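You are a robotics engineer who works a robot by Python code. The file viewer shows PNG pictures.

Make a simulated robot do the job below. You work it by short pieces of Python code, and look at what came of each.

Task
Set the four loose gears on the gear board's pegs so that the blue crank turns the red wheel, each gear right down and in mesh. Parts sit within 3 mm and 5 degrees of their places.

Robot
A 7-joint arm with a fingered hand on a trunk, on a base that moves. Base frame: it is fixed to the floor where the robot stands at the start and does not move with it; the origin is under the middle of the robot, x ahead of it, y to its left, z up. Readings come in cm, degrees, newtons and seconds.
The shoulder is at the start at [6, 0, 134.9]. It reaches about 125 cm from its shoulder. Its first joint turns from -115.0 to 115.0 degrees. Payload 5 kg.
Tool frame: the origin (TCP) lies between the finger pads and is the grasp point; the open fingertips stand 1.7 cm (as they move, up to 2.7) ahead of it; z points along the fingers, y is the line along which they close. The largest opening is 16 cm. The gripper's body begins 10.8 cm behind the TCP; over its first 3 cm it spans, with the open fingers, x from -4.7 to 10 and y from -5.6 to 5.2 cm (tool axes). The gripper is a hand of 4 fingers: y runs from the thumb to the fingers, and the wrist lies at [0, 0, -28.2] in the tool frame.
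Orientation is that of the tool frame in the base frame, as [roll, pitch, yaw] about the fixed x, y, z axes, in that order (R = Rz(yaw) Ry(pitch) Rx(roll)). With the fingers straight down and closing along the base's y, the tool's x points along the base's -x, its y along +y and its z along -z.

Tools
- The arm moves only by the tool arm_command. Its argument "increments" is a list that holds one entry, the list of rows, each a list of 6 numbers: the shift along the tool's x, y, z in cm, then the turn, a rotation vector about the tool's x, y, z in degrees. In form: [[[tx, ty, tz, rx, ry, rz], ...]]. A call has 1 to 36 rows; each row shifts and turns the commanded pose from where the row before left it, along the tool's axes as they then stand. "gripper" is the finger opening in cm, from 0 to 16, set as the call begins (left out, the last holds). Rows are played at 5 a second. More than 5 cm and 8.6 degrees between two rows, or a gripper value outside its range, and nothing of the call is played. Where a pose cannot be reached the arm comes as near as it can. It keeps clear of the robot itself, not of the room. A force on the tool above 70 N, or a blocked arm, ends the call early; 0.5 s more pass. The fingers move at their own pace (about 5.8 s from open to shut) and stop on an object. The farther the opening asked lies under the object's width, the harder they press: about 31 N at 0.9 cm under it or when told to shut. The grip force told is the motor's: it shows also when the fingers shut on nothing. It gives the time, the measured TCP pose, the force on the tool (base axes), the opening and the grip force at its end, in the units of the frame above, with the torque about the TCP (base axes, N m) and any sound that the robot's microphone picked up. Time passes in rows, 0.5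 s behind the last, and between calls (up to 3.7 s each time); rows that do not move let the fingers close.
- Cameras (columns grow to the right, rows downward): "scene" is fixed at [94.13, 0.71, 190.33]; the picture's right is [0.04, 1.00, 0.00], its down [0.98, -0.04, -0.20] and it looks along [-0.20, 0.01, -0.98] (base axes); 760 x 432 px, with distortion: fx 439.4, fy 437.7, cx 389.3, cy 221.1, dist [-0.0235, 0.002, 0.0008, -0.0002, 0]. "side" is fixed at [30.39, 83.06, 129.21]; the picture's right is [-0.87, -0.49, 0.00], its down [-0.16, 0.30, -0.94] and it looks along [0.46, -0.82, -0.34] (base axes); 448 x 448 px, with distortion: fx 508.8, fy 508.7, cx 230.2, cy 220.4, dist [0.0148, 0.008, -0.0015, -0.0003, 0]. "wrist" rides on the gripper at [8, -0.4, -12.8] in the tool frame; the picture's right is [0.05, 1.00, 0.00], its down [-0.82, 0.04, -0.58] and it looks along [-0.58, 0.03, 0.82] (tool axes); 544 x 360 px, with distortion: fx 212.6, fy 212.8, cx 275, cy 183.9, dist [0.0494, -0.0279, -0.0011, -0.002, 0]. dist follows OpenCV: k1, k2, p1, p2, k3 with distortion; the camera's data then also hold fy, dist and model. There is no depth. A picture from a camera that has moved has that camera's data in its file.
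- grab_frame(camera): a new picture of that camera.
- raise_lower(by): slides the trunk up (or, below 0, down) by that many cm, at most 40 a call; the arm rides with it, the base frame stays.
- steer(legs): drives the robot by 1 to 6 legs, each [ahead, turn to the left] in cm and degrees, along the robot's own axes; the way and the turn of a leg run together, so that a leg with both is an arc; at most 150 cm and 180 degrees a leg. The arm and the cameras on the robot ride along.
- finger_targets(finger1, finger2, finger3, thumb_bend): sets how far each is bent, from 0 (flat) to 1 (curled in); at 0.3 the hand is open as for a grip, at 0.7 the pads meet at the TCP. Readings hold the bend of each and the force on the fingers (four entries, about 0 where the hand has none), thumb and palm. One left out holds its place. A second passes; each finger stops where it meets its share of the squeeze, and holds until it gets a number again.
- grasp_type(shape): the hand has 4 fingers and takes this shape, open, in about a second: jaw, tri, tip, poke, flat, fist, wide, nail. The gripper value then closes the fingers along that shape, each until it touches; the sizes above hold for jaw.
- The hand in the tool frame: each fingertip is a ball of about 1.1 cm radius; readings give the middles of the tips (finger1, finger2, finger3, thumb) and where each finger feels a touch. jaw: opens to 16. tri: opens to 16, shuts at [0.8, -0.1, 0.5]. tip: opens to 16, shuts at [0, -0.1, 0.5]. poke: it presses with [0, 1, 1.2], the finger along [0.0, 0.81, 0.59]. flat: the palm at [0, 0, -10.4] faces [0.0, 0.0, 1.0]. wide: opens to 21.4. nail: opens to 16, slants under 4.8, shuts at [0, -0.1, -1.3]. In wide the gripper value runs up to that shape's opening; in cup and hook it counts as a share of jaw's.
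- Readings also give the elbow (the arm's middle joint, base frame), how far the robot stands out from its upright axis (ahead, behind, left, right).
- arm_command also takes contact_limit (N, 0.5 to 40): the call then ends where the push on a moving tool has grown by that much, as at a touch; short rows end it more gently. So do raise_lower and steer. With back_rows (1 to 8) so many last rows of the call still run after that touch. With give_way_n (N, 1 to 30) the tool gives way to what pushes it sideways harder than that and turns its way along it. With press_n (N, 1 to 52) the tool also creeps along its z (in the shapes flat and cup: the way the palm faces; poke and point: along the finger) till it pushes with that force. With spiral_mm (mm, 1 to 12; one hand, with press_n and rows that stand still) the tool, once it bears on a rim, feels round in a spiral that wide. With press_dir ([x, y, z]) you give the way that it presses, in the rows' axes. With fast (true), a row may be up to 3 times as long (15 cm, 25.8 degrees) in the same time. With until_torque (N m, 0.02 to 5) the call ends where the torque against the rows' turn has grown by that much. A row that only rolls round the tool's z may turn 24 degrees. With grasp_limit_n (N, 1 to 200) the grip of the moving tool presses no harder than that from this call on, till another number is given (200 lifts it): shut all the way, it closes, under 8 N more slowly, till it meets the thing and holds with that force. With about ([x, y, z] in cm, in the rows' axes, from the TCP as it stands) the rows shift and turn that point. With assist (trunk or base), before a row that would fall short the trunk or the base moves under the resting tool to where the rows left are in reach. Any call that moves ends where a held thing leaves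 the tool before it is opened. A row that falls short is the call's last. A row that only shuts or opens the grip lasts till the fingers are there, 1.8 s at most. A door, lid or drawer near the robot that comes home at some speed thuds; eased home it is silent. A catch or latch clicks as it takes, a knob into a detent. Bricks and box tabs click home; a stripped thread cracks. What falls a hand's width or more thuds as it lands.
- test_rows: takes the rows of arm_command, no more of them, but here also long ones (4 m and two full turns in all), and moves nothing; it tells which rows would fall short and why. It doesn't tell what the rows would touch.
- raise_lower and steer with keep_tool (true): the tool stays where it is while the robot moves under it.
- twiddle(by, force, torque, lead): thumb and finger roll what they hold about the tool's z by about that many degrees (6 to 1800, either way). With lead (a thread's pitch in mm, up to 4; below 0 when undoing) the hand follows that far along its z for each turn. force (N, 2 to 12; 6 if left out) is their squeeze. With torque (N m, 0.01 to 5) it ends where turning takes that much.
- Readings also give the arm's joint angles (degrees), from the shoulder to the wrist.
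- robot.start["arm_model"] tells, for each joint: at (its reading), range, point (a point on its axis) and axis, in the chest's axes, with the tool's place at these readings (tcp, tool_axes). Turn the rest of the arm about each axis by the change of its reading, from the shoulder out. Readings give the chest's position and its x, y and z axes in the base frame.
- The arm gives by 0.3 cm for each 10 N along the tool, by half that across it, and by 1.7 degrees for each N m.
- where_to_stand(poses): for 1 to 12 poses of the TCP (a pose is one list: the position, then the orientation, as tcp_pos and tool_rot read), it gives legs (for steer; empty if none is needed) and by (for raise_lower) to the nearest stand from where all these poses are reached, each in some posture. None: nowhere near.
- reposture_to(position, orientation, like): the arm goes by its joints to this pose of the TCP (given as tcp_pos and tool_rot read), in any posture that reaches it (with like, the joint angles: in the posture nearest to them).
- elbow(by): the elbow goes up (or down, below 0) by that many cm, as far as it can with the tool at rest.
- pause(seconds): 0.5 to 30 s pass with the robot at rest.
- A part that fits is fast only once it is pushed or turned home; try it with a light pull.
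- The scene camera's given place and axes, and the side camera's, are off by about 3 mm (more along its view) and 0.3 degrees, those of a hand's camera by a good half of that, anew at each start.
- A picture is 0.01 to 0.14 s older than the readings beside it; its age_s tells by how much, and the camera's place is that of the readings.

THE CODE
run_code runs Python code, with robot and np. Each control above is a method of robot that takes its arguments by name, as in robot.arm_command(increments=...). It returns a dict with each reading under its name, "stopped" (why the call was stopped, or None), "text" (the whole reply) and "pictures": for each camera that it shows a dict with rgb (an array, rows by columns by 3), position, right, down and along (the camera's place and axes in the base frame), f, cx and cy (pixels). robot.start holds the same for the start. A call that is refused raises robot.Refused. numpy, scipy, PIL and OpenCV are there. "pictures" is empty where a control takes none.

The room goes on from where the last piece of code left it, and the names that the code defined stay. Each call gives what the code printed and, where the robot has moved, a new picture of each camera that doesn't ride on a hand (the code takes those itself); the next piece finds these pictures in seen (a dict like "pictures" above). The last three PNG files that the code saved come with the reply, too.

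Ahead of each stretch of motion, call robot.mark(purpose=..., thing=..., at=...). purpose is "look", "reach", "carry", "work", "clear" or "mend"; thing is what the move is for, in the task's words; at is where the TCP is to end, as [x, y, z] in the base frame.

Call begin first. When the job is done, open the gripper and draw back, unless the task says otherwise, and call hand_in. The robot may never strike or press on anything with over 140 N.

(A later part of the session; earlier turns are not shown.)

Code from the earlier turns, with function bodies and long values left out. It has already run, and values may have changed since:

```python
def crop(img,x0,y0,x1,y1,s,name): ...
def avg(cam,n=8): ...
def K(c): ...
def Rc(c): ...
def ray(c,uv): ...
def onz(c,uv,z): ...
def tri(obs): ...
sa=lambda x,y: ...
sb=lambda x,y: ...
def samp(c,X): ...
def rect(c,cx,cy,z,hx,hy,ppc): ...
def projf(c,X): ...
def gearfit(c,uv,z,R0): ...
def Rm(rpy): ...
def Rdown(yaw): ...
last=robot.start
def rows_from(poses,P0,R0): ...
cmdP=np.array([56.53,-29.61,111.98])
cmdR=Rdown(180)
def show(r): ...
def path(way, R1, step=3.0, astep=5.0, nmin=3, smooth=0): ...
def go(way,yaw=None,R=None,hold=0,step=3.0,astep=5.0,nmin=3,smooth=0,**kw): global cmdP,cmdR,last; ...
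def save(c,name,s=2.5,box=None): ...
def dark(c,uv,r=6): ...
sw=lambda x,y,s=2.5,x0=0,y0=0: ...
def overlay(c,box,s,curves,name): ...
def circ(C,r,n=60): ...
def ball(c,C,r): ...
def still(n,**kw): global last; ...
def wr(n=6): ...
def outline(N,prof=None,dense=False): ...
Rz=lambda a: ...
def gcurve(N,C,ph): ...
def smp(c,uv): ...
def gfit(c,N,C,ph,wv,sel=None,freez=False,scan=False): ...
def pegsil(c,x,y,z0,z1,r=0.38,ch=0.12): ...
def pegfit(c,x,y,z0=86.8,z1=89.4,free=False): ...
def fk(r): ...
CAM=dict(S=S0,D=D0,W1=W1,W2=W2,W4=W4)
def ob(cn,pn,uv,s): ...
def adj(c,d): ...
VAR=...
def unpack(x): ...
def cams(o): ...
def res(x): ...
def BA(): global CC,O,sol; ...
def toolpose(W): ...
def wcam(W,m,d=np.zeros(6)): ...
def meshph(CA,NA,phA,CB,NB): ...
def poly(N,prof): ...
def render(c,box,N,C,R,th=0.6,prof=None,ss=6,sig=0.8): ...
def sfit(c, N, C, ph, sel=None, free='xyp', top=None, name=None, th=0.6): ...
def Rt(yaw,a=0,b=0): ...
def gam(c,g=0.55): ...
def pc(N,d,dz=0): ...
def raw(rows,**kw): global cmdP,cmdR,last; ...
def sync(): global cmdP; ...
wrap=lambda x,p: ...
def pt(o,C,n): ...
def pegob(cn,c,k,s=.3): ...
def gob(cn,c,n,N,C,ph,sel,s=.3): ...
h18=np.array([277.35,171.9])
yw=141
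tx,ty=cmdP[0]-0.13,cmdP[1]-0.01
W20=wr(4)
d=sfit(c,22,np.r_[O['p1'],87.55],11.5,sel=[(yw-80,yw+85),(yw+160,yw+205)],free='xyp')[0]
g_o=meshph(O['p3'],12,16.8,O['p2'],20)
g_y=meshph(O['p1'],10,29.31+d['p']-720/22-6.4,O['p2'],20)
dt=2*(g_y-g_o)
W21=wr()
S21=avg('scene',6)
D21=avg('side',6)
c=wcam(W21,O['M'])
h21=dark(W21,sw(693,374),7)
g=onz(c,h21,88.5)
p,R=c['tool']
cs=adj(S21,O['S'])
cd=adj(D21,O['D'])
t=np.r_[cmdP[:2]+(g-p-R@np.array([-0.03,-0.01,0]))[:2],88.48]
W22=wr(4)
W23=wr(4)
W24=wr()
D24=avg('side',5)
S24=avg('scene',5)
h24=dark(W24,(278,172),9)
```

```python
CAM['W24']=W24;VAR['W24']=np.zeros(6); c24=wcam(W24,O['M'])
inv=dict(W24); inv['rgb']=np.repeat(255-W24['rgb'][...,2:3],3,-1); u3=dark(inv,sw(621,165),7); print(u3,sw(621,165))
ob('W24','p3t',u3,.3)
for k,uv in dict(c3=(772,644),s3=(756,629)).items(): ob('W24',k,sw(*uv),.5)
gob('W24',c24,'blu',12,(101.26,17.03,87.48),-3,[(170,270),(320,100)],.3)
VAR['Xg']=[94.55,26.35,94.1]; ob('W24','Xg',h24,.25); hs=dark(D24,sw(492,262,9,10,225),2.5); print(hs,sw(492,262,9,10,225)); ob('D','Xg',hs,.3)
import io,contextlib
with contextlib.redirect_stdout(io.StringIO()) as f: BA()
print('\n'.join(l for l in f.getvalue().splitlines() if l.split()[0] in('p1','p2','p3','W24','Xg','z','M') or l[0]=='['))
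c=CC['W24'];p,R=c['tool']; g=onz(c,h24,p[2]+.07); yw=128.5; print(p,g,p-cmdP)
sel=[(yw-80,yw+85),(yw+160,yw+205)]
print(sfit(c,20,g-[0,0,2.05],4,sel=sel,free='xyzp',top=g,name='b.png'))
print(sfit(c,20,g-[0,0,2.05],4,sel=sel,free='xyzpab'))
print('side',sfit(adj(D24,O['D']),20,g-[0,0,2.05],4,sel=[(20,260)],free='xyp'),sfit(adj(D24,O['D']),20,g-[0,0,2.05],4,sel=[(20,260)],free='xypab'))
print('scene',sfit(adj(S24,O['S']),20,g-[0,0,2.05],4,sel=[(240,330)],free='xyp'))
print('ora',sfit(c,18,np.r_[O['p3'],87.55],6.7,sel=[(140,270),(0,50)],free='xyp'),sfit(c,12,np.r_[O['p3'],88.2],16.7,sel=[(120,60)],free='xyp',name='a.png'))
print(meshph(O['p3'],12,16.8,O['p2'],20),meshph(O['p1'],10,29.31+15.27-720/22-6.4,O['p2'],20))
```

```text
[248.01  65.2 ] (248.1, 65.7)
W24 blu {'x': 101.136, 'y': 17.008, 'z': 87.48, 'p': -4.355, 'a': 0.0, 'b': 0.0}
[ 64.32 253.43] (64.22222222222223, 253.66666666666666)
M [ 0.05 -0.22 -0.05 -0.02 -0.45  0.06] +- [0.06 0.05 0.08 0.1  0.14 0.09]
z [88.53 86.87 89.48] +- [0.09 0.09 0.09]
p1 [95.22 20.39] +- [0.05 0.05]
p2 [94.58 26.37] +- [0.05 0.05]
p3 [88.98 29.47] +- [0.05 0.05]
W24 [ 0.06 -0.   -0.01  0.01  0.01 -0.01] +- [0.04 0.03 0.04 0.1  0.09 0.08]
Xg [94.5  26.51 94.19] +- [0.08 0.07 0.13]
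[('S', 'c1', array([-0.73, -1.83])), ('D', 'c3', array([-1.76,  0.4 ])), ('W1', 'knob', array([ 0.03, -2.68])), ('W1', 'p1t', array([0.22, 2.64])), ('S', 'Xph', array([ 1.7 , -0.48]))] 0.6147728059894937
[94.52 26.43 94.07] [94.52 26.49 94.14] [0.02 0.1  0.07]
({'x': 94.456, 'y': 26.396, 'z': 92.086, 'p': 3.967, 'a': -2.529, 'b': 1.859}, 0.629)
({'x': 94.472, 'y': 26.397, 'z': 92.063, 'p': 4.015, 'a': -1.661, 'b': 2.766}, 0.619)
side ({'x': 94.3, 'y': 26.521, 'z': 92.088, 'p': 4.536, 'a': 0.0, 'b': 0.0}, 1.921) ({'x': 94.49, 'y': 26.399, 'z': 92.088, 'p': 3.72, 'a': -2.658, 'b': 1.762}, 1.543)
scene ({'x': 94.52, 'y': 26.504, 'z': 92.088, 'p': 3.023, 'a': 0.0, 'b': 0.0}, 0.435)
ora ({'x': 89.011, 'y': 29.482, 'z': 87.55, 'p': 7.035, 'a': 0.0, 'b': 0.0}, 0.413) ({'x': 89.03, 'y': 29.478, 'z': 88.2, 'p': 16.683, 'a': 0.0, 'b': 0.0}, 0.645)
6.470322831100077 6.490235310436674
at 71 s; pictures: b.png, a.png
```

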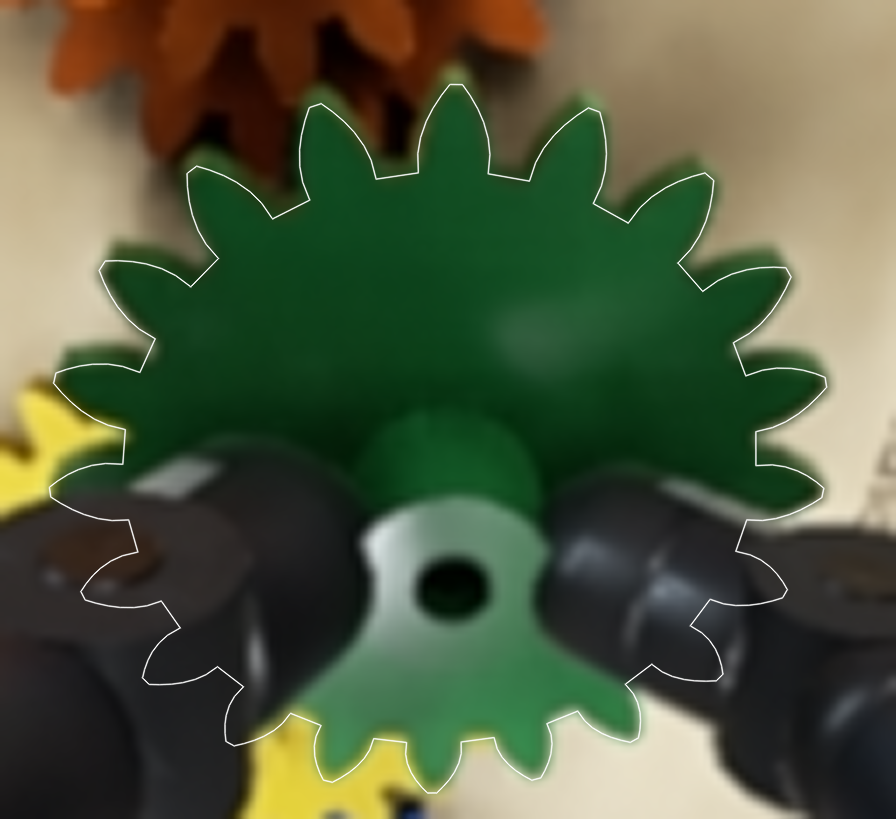

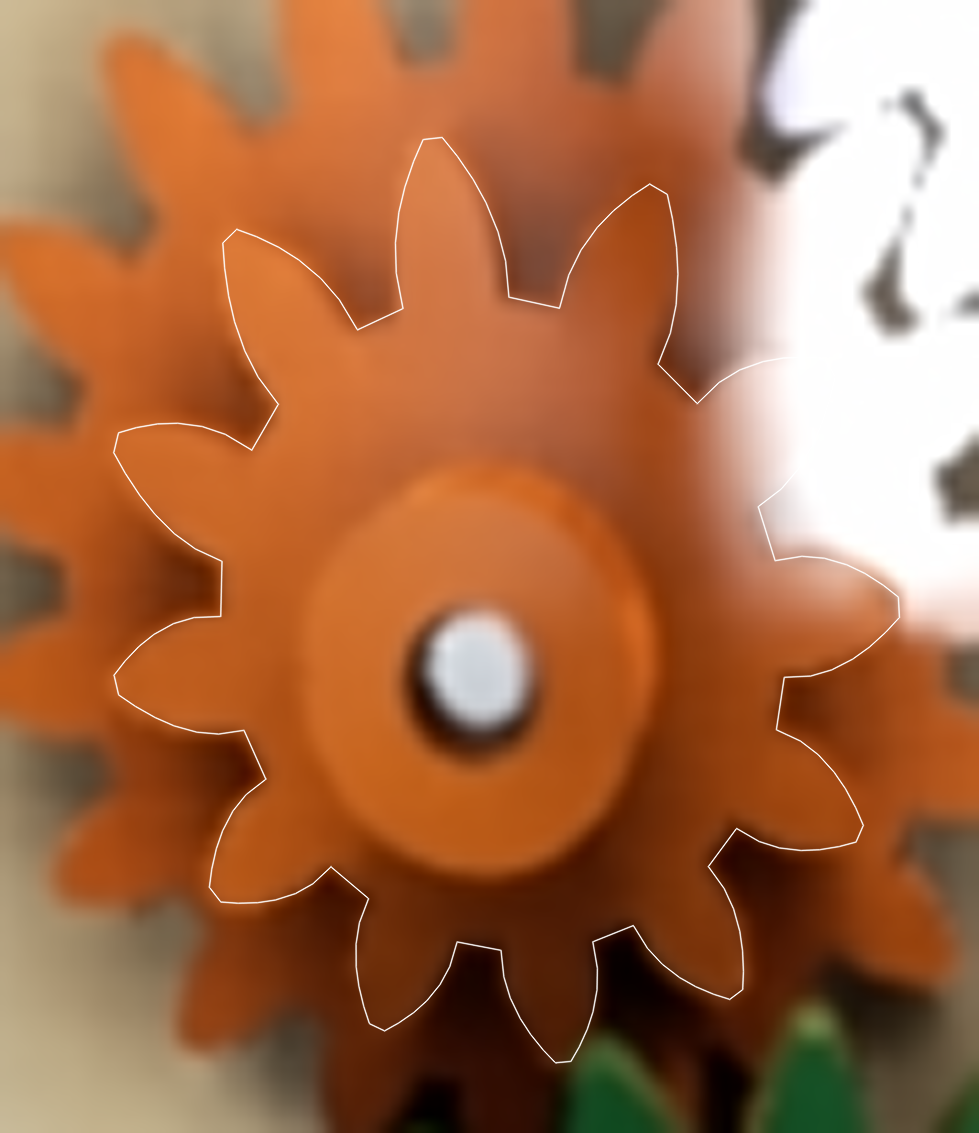

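```python
tx,ty=94.54,26.22
robot.mark(purpose='carry',thing='green gear',at=[tx,ty,90.1])
go([(tx,ty,93.1)],R=Rt(131.0,2.3,-2.0),step=1,astep=2,hold=1)
W25=wr(); D25=avg('side',5); S25=avg('scene',5); h25=dark(W25,h24,9)
CAM['W25']=W25;VAR['W25']=np.zeros(6); c25=wcam(W25,O['M'])
inv=dict(W25); inv['rgb']=np.repeat(255-W25['rgb'][...,2:3],3,-1); u0=projf(c25,pt(O,CC,'p3t'))[0]; u3=dark(inv,u0,7); print(u0,u3)
c=c25;p,R=c['tool']; g=onz(c,h25,p[2]+.07); yw=131; print(p,g,p-cmdP,onz(c,u3,89.48))
sel=[(yw-80,yw+85),(yw+160,yw+205)]
print(sfit(c,20,g-[0,0,2.05],6.5,sel=sel,free='xyzp',top=g))
print('ora',sfit(c,12,np.r_[O['p3'],88.2],16.7,sel=[(120,60)],free='xyp'),'blu',sfit(c,12,(101.2,17.03,87.48),-4.3,sel=[(170,270),(320,100)]),O['blu'])
print('side',sfit(adj(D25,O['D']),20,g-[0,0,2.05],6.5,sel=[(20,260)],free='xypab'))
print('scene',sfit(adj(S25,O['S']),20,g-[0,0,2.05],6.5,sel=[(240,330)],free='xy'))
save(W25,'a.png')
```

```text
{'stopped': None, 'time': 72.4, 'tcp_pos': [94.43, 26.43, 93.02], 'tool_rot': [177.0, -0.3, 131.1], 'contact_force': [-0.2, 0.1, 0.4], 'torque': [0.01, 0.01, 0.0], 'finger_gap': 1.6, 'grasp_force': 20.3, 'finger forces': [0.0, 18.7, 0.0, 0.1, 18.8, 0.0], 'fingertips': [[3.0, 9.56, 0.42], [-0.03, 1.78, 0.67], [-2.95, 9.52, 0.43], [0.0, -1.9, 0.44]], 'joint angles': [-13.2, 77.2, 7.9, 44.9, -7.5, 55.6, -22.2], 'chest position': [0.06, -0.0, 134.91]}
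[248.1   65.69] [259.82  59.46]
[94.49 26.36 93.08] [94.5  26.39 93.15] [-0.05  0.14 -0.02] [89.31 30.28 89.48]
({'x': 94.53, 'y': 26.398, 'z': 91.036, 'p': 6.463, 'a': 0.081, 'b': -0.853}, 0.512)
ora ({'x': 88.921, 'y': 29.523, 'z': 88.2, 'p': 16.749, 'a': 0.0, 'b': 0.0}, 0.731) blu ({'x': 101.096, 'y': 17.101, 'z': 87.48, 'p': -4.375, 'a': 0.0, 'b': 0.0}, 0.312) [101.2   17.06]
side ({'x': 94.605, 'y': 26.418, 'z': 91.096, 'p': 6.439, 'a': 1.08, 'b': -1.175}, 1.195)
scene ({'x': 94.564, 'y': 26.455, 'z': 91.096, 'p': 6.5, 'a': 0.0, 'b': 0.0}, 0.434)
at 72 s; pictures: scene, side, a.png
```

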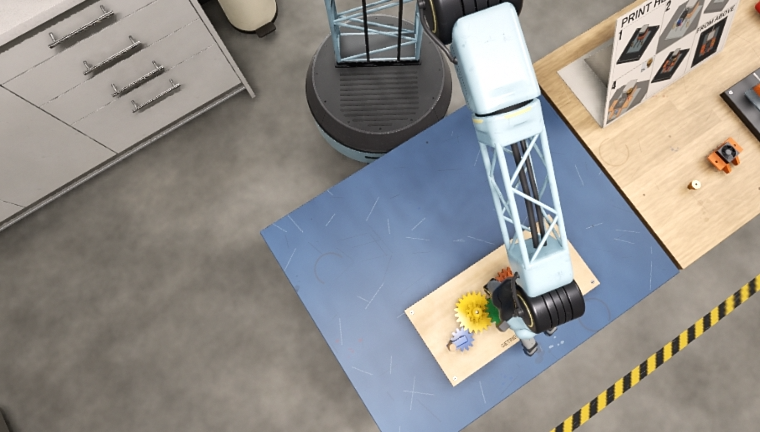

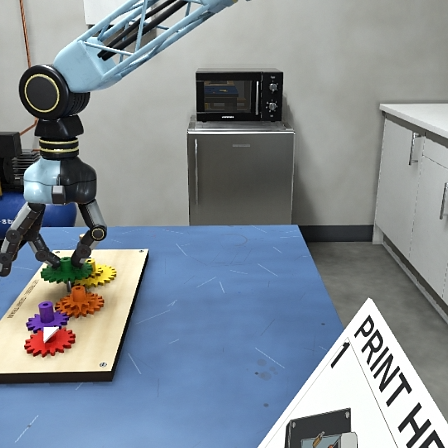

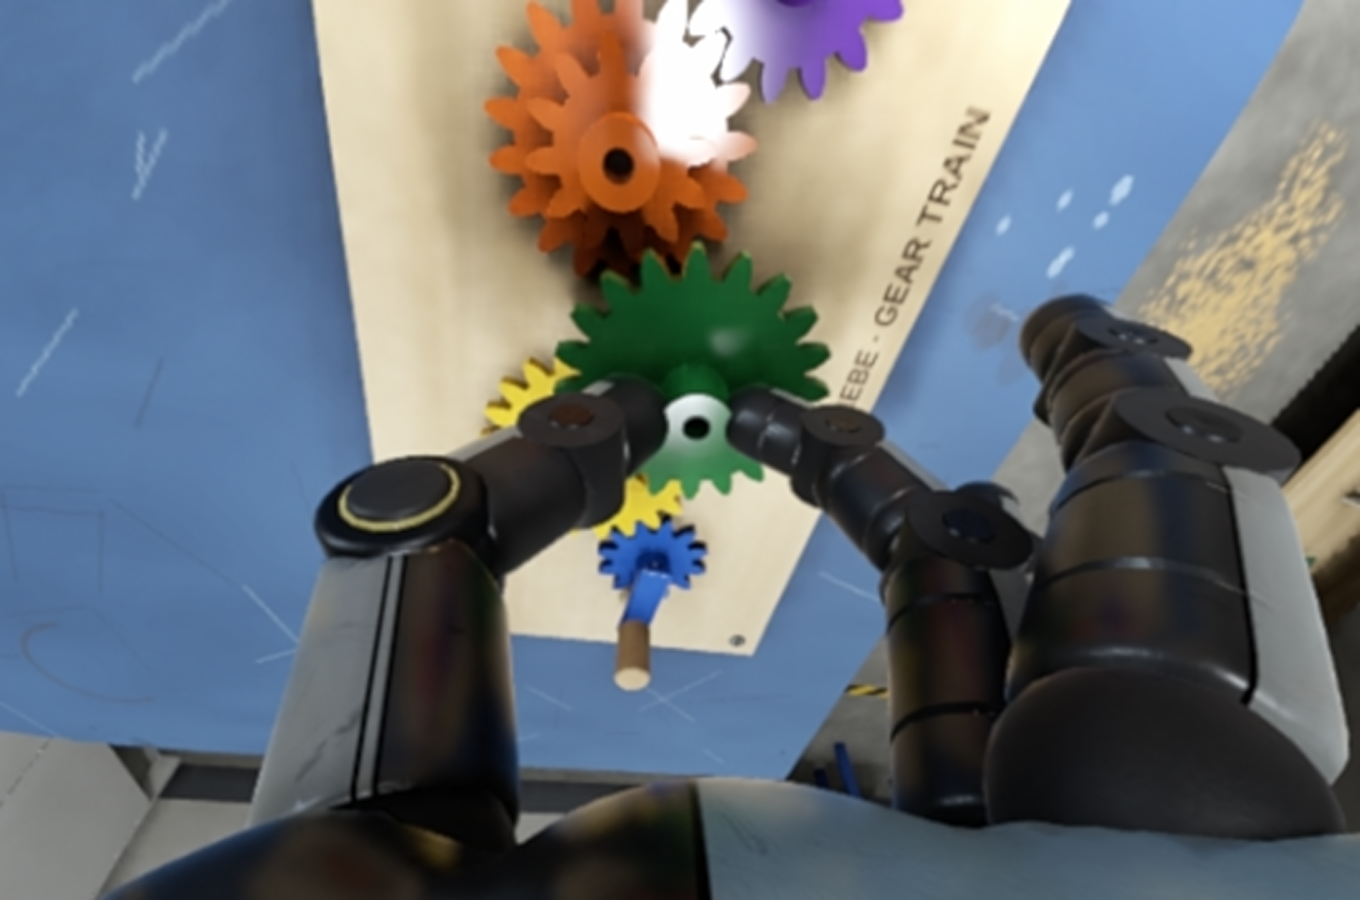

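```python
tx,ty=94.50,26.19
robot.mark(purpose='carry',thing='green gear',at=[tx,ty,90.1])
go([(tx,ty,92.95),(tx,ty,89.85)],step=0.42,contact_limit=4,hold=2); print(last.get('mean force'))
W26=wr(4)
save(gam(W26,.8),'b.png',5,(170,10,390,260)); save(avg('side',3),'c.png',9,(10,225,140,370))
print(dark(W26,h24,9))
```

```text
time: 75.3
tcp_pos: [94.48, 26.37, 90.27]
tool_rot: [177.0, -0.2, 131.0]
contact_force: [-0.5, 0.2, 1.8]
torque: [0.02, 0.0, 0.0]
finger_gap: 1.56
grasp_force: 20.3
shape: tip
bend: [0.27, 0.67, 0.27, 0.66]
finger forces: [0.0, 19.4, 0.1, 0.0, 19.0, 0.0]
fingertips: [[3.0, 9.56, 0.42], [-0.03, 1.78, 0.67], [-2.95, 9.52, 0.43], [0.0, -1.9, 0.44]]
touch: [-, [0.06, 1.03, 0.45], -, [0.05, -0.99, 0.49]]
joint angles: [-13.3, 79.9, 7.8, 43.0, -7.5, 54.8, -22.3]
elbow: [54.45, 12.2, 139.74]
joints allow a turn about the tool's z of: [210.0, -160.0]
trunk travel left (down, up): [-70.4, 28.6]
robot x, y, heading: [-0.06, 0.02, -0.0]
stands out: [105.3, 31.0, 36.4, 35.0]
chest position: [0.03, -0.0, 134.91]
chest axes: [[1.0, 0.0, 0.0], [0.0, 1.0, -0.0002], [0.0, 0.0002, 1.0]]
stopped in row 12: the force on the tool changed by as much as was asked; the commanded pose now lies on the row's line, as far along as the tool got
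{'stopped': "stopped in row 12: the force on the tool changed by as much as was asked; the commanded pose now lies on the row's line, as far along as the tool got", 'time': 75.3, 'tcp_pos': [94.48, 26.37, 90.27], 'tool_rot': [177.0, -0.2, 131.0], 'contact_force': [-0.5, 0.2, 1.8], 'torque': [0.02, 0.0, 0.0], 'finger_gap': 1.56, 'grasp_force': 20.3, 'finger forces': [0.0, 19.4, 0.1, 0.0, 19.0, 0.0], 'fingertips': [[3.0, 9.56, 0.42], [-0.03, 1.78, 0.67], [-2.95, 9.52, 0.43], [0.0, -1.9, 0.44]], 'joint angles': [-13.3, 79.9, 7.8, 43.0, -7.5, 54.8, -22.3], 'chest position': [0.03, -0.0, 134.91]}
None
[278.31 170.95]
at 75 s; pictures: scene, side, b.png, c.png
```

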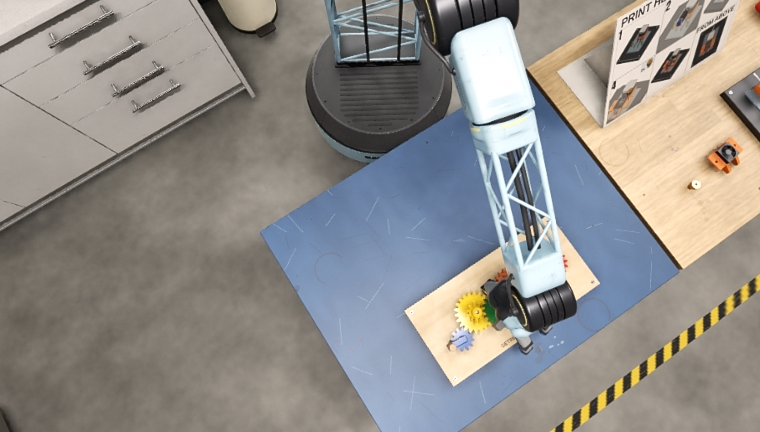

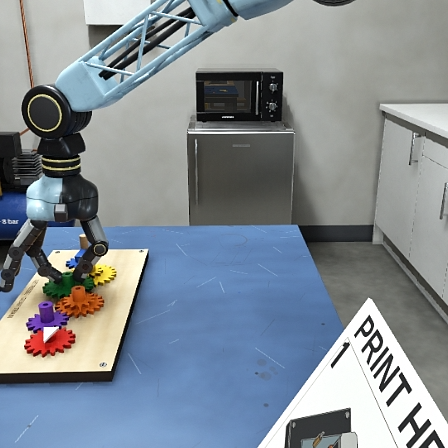

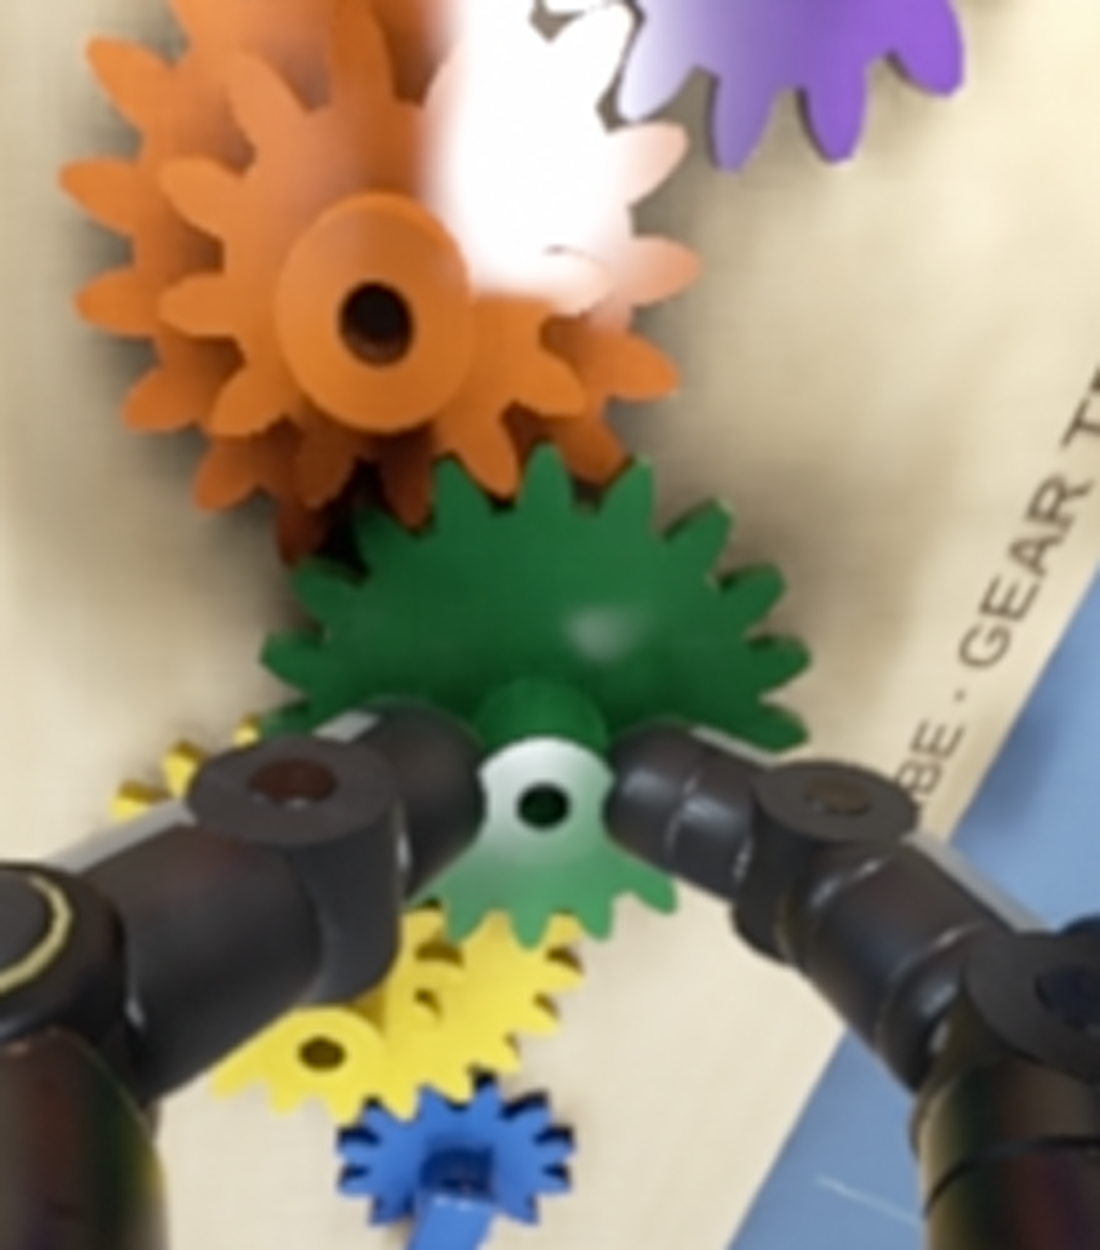

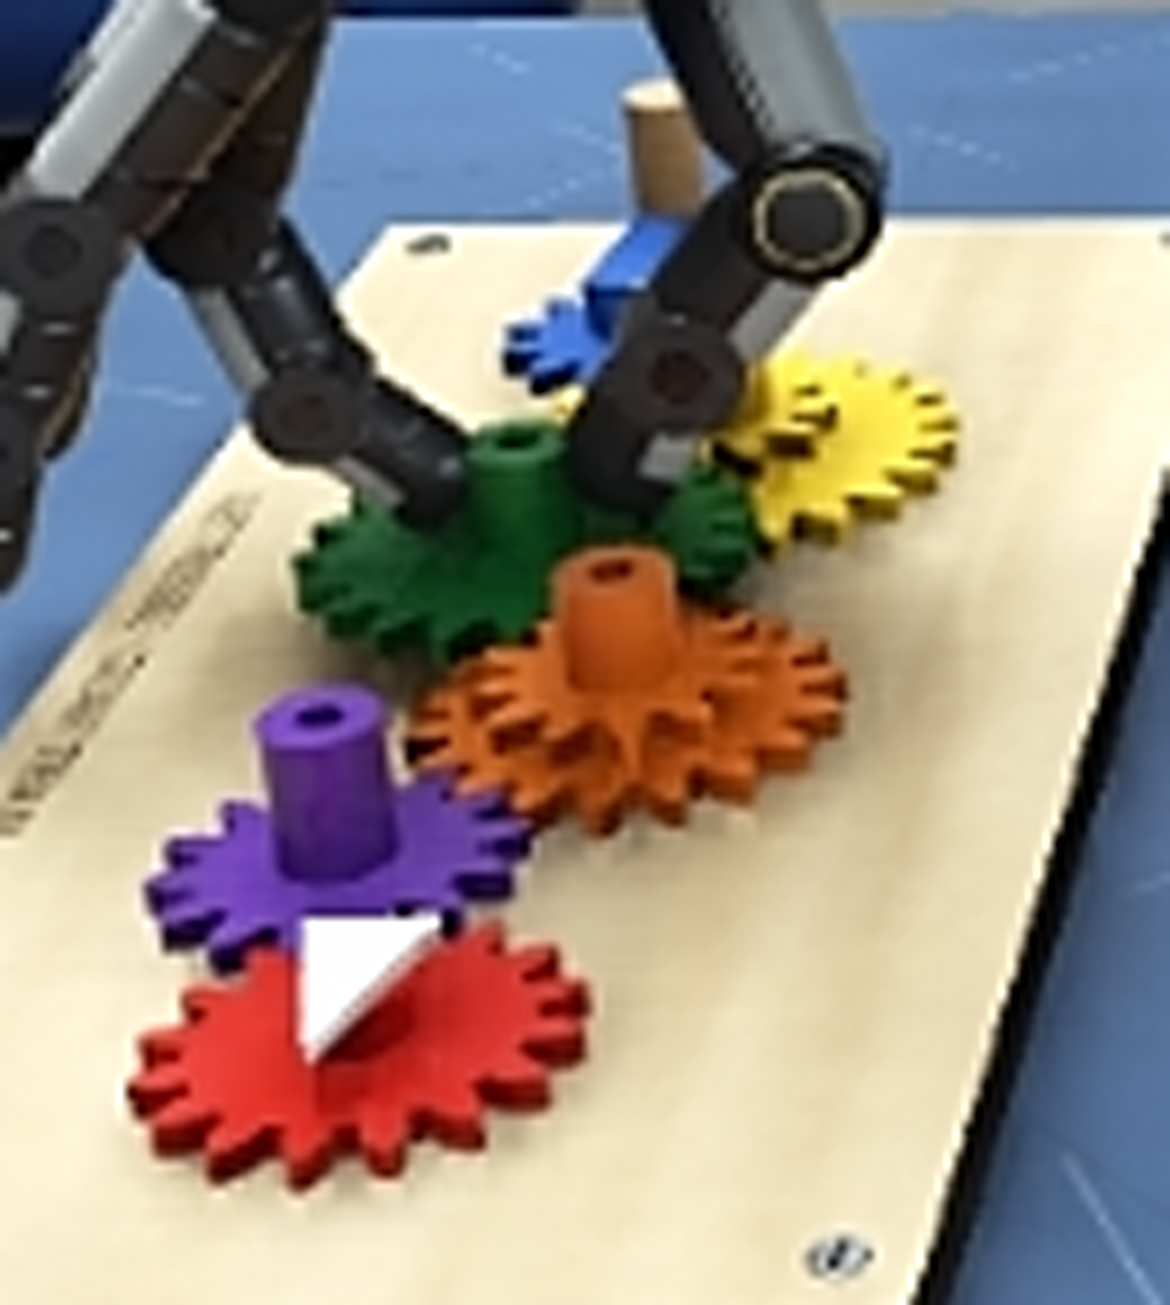

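```python
sync()
robot.mark(purpose='work',thing='green gear',at=[94.5,26.25,90.15])
ax=cmdR.T@np.array([0,0,1.])
raw([[0,0,0,*(ax*1.3)]]*3+[[0]*6],press_n=4)
assert last['tcp_pos'][2]<90.4
robot.mark(purpose='clear',thing='green gear',at=[78,12,104])
sync(); go([cmdP+[0,0,0.2]],nmin=1,gripper=3.8,hold=4)
assert last['finger_gap']>2.8
sync()
go([(cmdP[0],cmdP[1],98),(78,12,104)],yaw=135,step=3.5,smooth=3,hold=1,gripper=6)
SF=avg('scene',8); DF=avg('side',8); WF=wr(4)
save(SF,'a.png',9,(430,235,590,370)); save(DF,'b.png',9,(10,225,140,370)); save(WF,'c.png')
```

```text
sync [94.48 26.37 90.27] -> [94.43 26.21 90.23]
{'stopped': None, 'time': 76.4, 'tcp_pos': [94.48, 26.37, 90.25], 'tool_rot': [177.0, -0.2, 134.9], 'contact_force': [-0.5, 0.6, 3.6], 'torque': [-0.04, 0.01, -0.01], 'finger_gap': 1.58, 'grasp_force': 20.2, 'finger forces': [0.1, 19.4, 0.0, 0.0, 19.1, 0.0], 'fingertips': [[3.0, 9.56, 0.42], [-0.03, 1.78, 0.67], [-2.95, 9.52, 0.43], [0.0, -1.9, 0.44]], 'joint angles': [-13.0, 80.0, 8.6, 42.7, -8.2, 55.1, -26.0], 'chest position': [0.02, -0.0, 134.92]}
None ['chest position: [0.02, -0.0, 134.92]', 'chest axes: [[1.0, 0.0, 0.0001], [0.0, 1.0, -0.0002], [-0.0001, 0.0002, 1.0]]']
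sync [94.43 26.21 90.25] -> [94.45 26.21 90.1 ]
{'stopped': None, 'time': 78.0, 'tcp_pos': [94.59, 26.2, 90.2], 'tool_rot': [176.9, -0.2, 134.9], 'contact_force': [-0.3, 0.1, 0.0], 'torque': [0.01, -0.01, 0.0], 'finger_gap': 4.13, 'grasp_force': 0.1, 'finger forces': [0.0, 0.1, 0.0, 0.1, 0.2, 0.0], 'fingertips': [[2.95, 12.19, -1.22], [0.0, 2.93, 0.59], [-2.98, 12.26, -1.14], [0.03, -3.36, 0.4]], 'joint angles': [-13.0, 80.0, 8.5, 42.9, -8.2, 55.1, -26.0], 'chest position': [0.05, -0.0, 134.92]}
sync [94.45 26.21 90.3 ] -> [94.45 26.2  90.27]
{'stopped': None, 'time': 81.0, 'tcp_pos': [78.21, 12.01, 103.95], 'tool_rot': [180.0, -0.1, 135.0], 'contact_force': [-0.1, 0.6, 0.7], 'torque': [-0.01, -0.02, 0.0], 'finger_gap': 5.99, 'grasp_force': 0.1, 'finger forces': [0.0, 0.0, 0.1, 0.1, 0.0, 0.0], 'fingertips': [[2.99, 12.45, -1.48], [0.01, 4.02, 0.63], [-2.99, 12.33, -1.39], [-0.02, -4.33, 0.47]], 'joint angles': [-3.9, 48.7, 7.9, 91.8, -9.1, 40.2, -28.8], 'chest position': [0.05, -0.0, 134.91]}
at 81 s; pictures: scene, side, a.png, b.png, c.png
```

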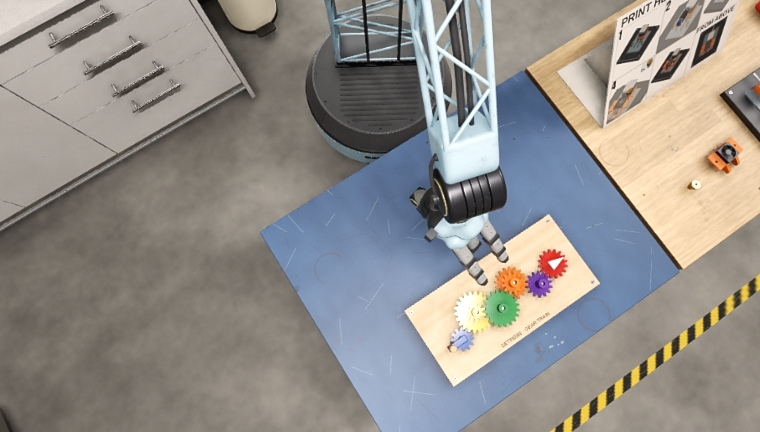

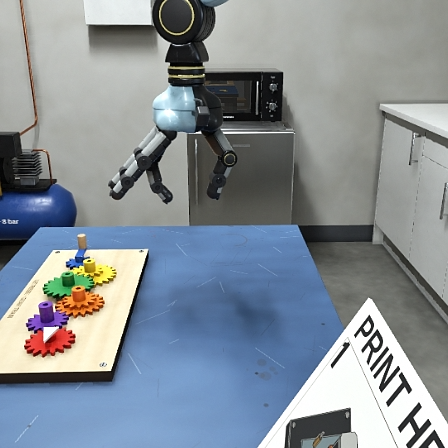

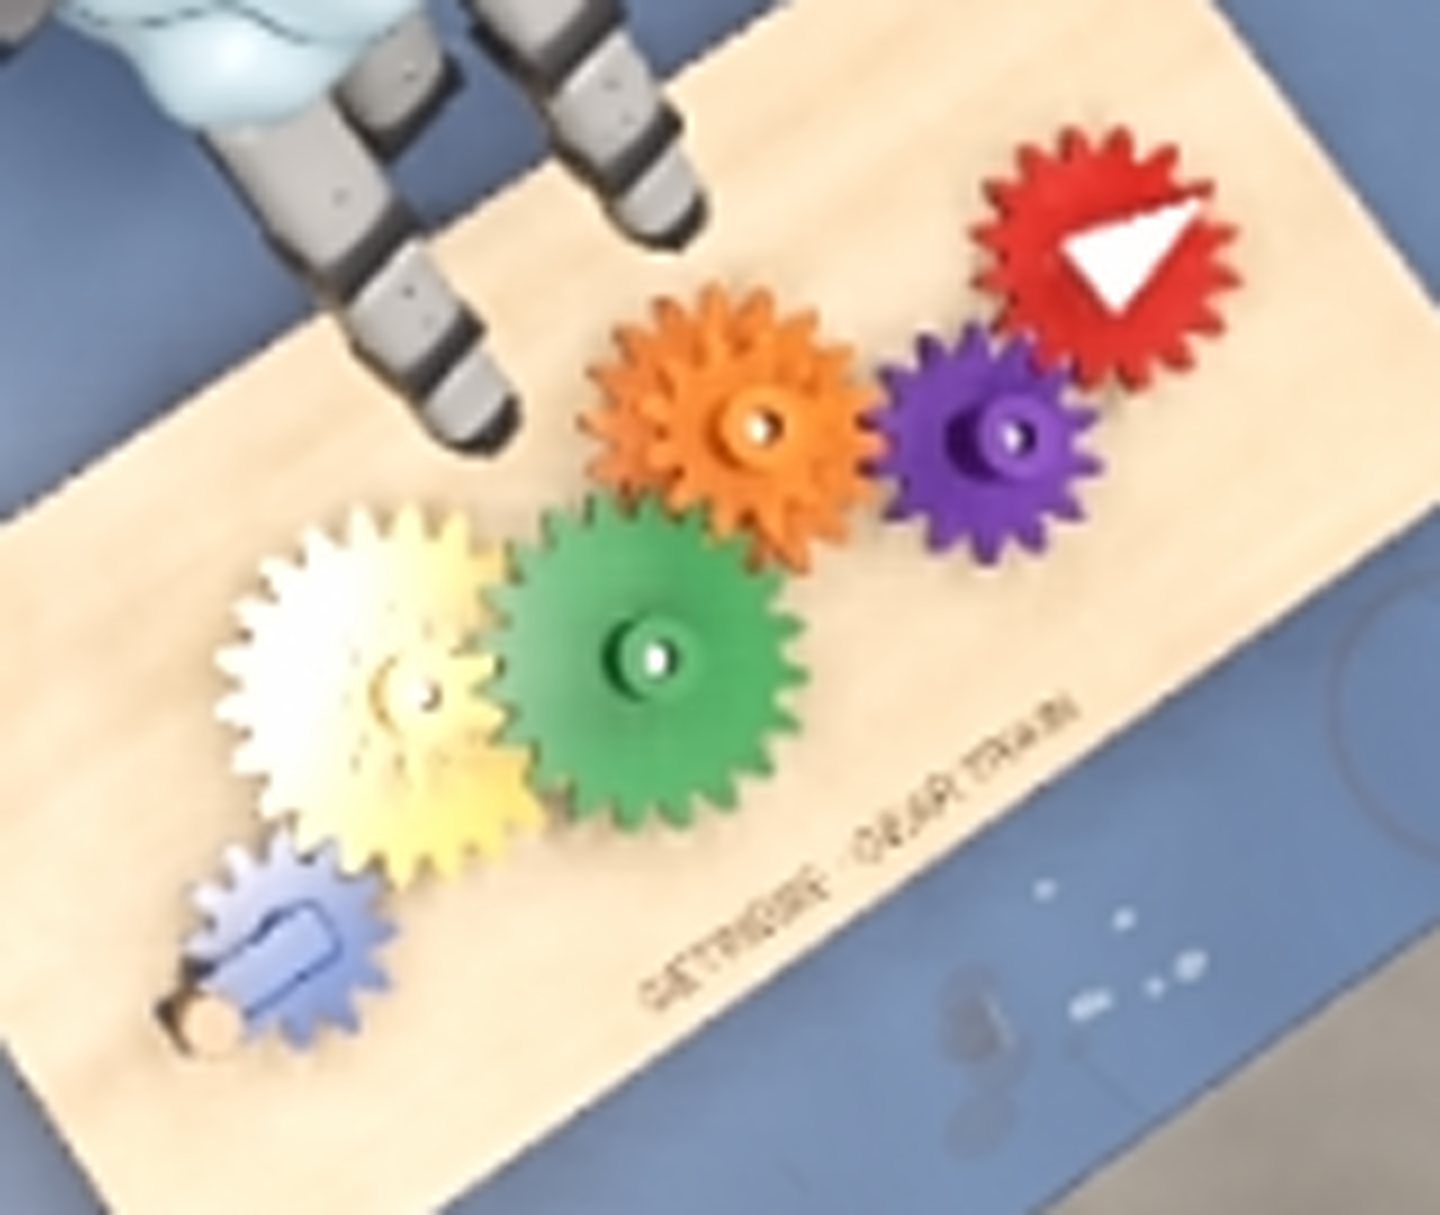

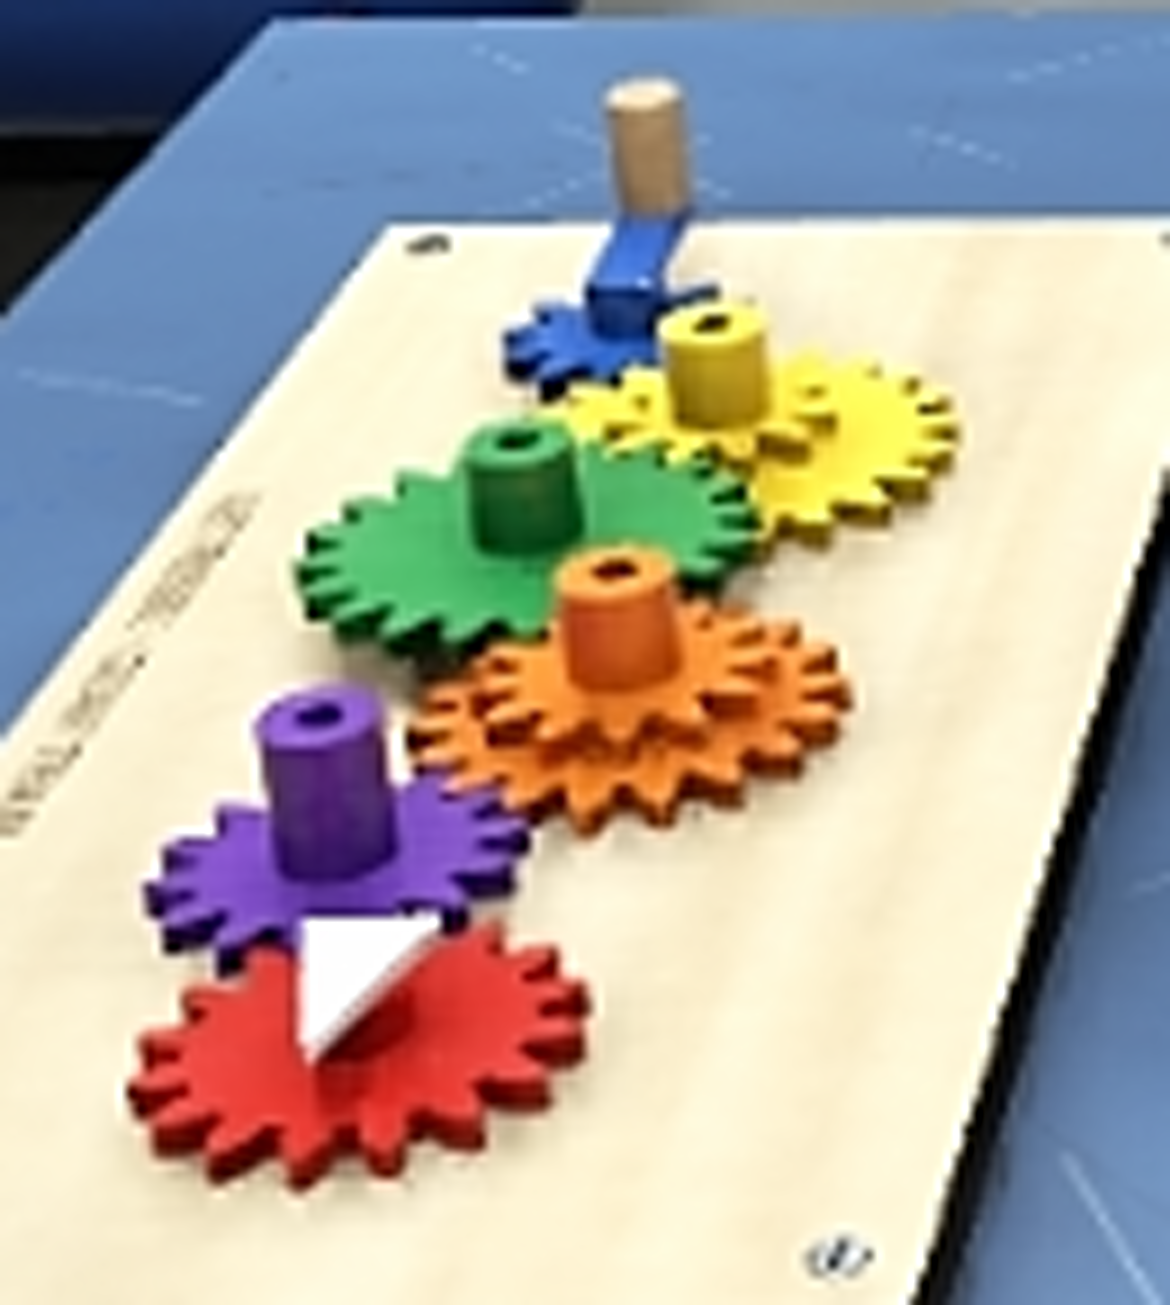

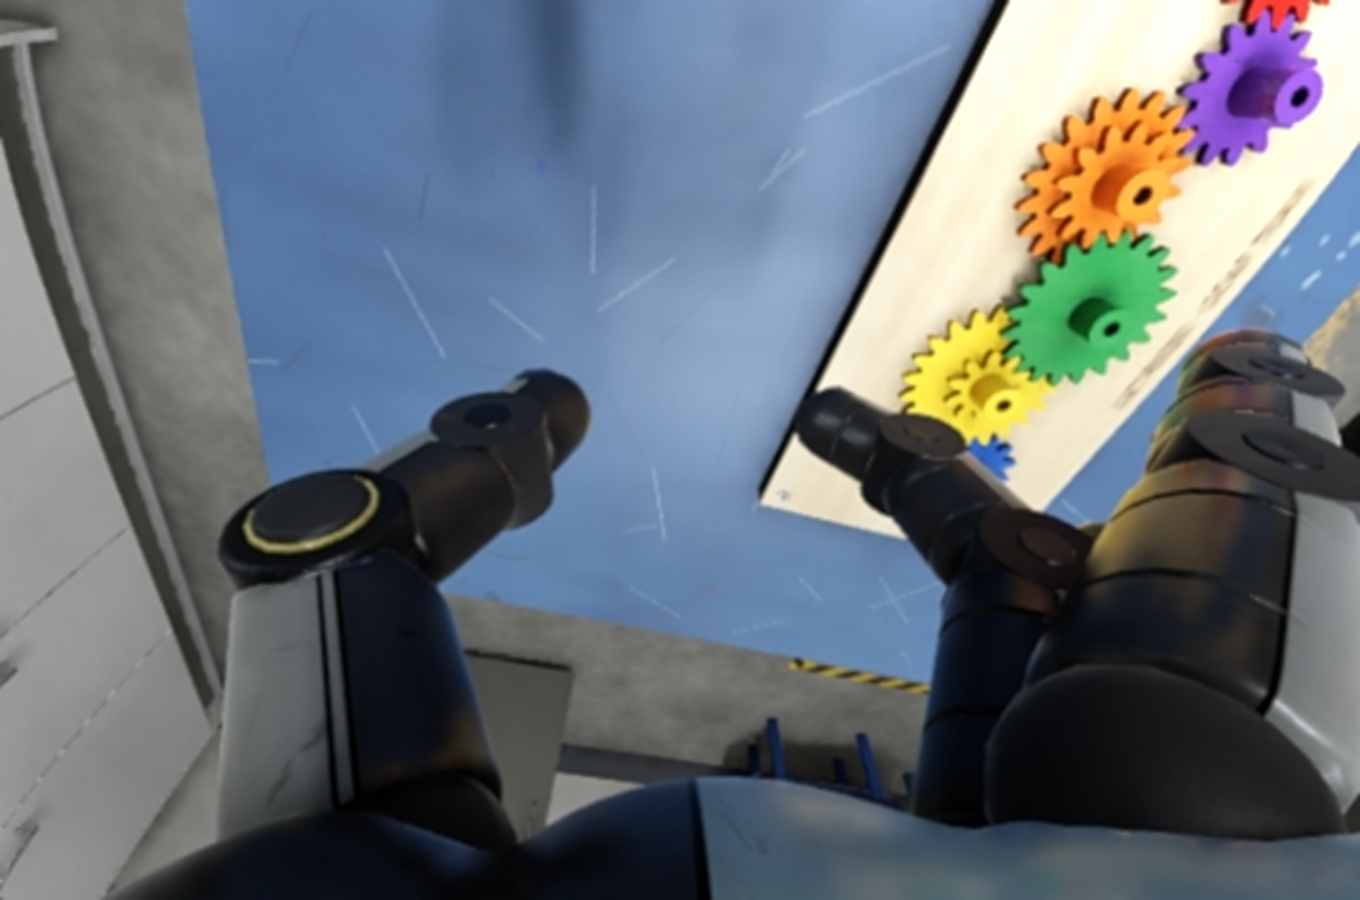

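```python
cs=adj(SF,O['S']); cd=adj(DF,O['D']); cw=wcam(WF,O['M'])
for k,pg,a,b,w in [('yel','p1',(423,694),(711,322),(1003,405)),('gre','p2',(659,659),(517,440),(1111,329)),('ora','p3',(765,427),(615,570),(1143,195)),('pur','p4',(1016,437),(319,715),(1300,95))]:
    X,r=tri([(cs,sw(*a,9,430,235)),(cd,sw(*b,9,10,225)),(cw,sw(*w))]); print(k,X,'off peg',X[:2]-O[pg])
for k,N,C,ph0,ph,sel in [('blu',12,np.r_[O['blu'],87.5],-4.35,2,[(340,110)]),('yel',22,np.r_[O['p1'],87.55],15.27,11,[(0,40),(150,300)]),('gre',20,np.r_[O['p2'],88.2],6.5,10,[(310,120)]),('ora',18,np.r_[O['p3'],87.55],6.7,2.5,[(130,290)]),('pur',14,np.r_[O['p4'],87.55],21.55,24,[(310,100),(180,230)]),('red',16,np.r_[O['red'],87.5],9.1,9,[(0,100),(135,290)])]:
    d=sfit(cs,N,C,ph,sel=sel)[0]; print(k,d['x'],d['y'],'turned',round(d['p']-ph0,1))
save(WF,'a.png',6,(350,0,544,200))
```

```text
yel [95.27 20.38 90.31] off peg [ 0.05 -0.01]
gre [94.64 26.31 90.29] off peg [ 0.06 -0.05]
ora [89.   29.44 90.32] off peg [ 0.02 -0.04]
pur [89.48 35.84 90.29] off peg [ 0.03 -0.01]
blu 101.211 17.138 turned 6.8
yel 95.212 20.265 turned -4.1
gre 94.586 26.346 turned 3.6
ora 88.958 29.437 turned -3.8
pur 89.411 35.913 turned 1.6
red 84.723 39.648 turned 0.2
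at 81 s; pictures: a.png
```

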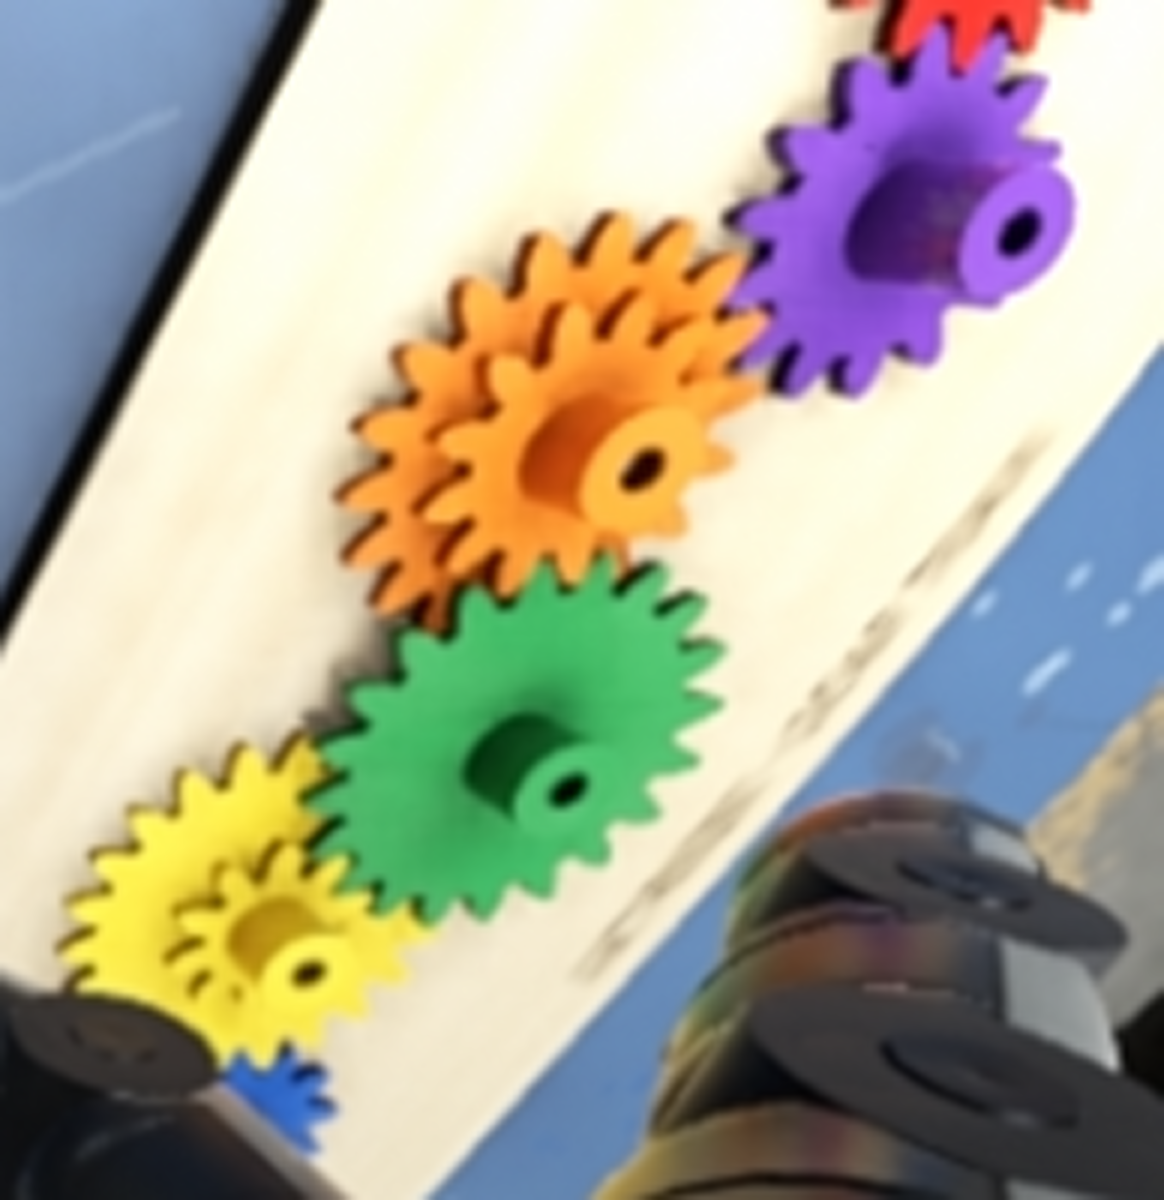

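Request:
hand_in()

```text
Handed in.
```

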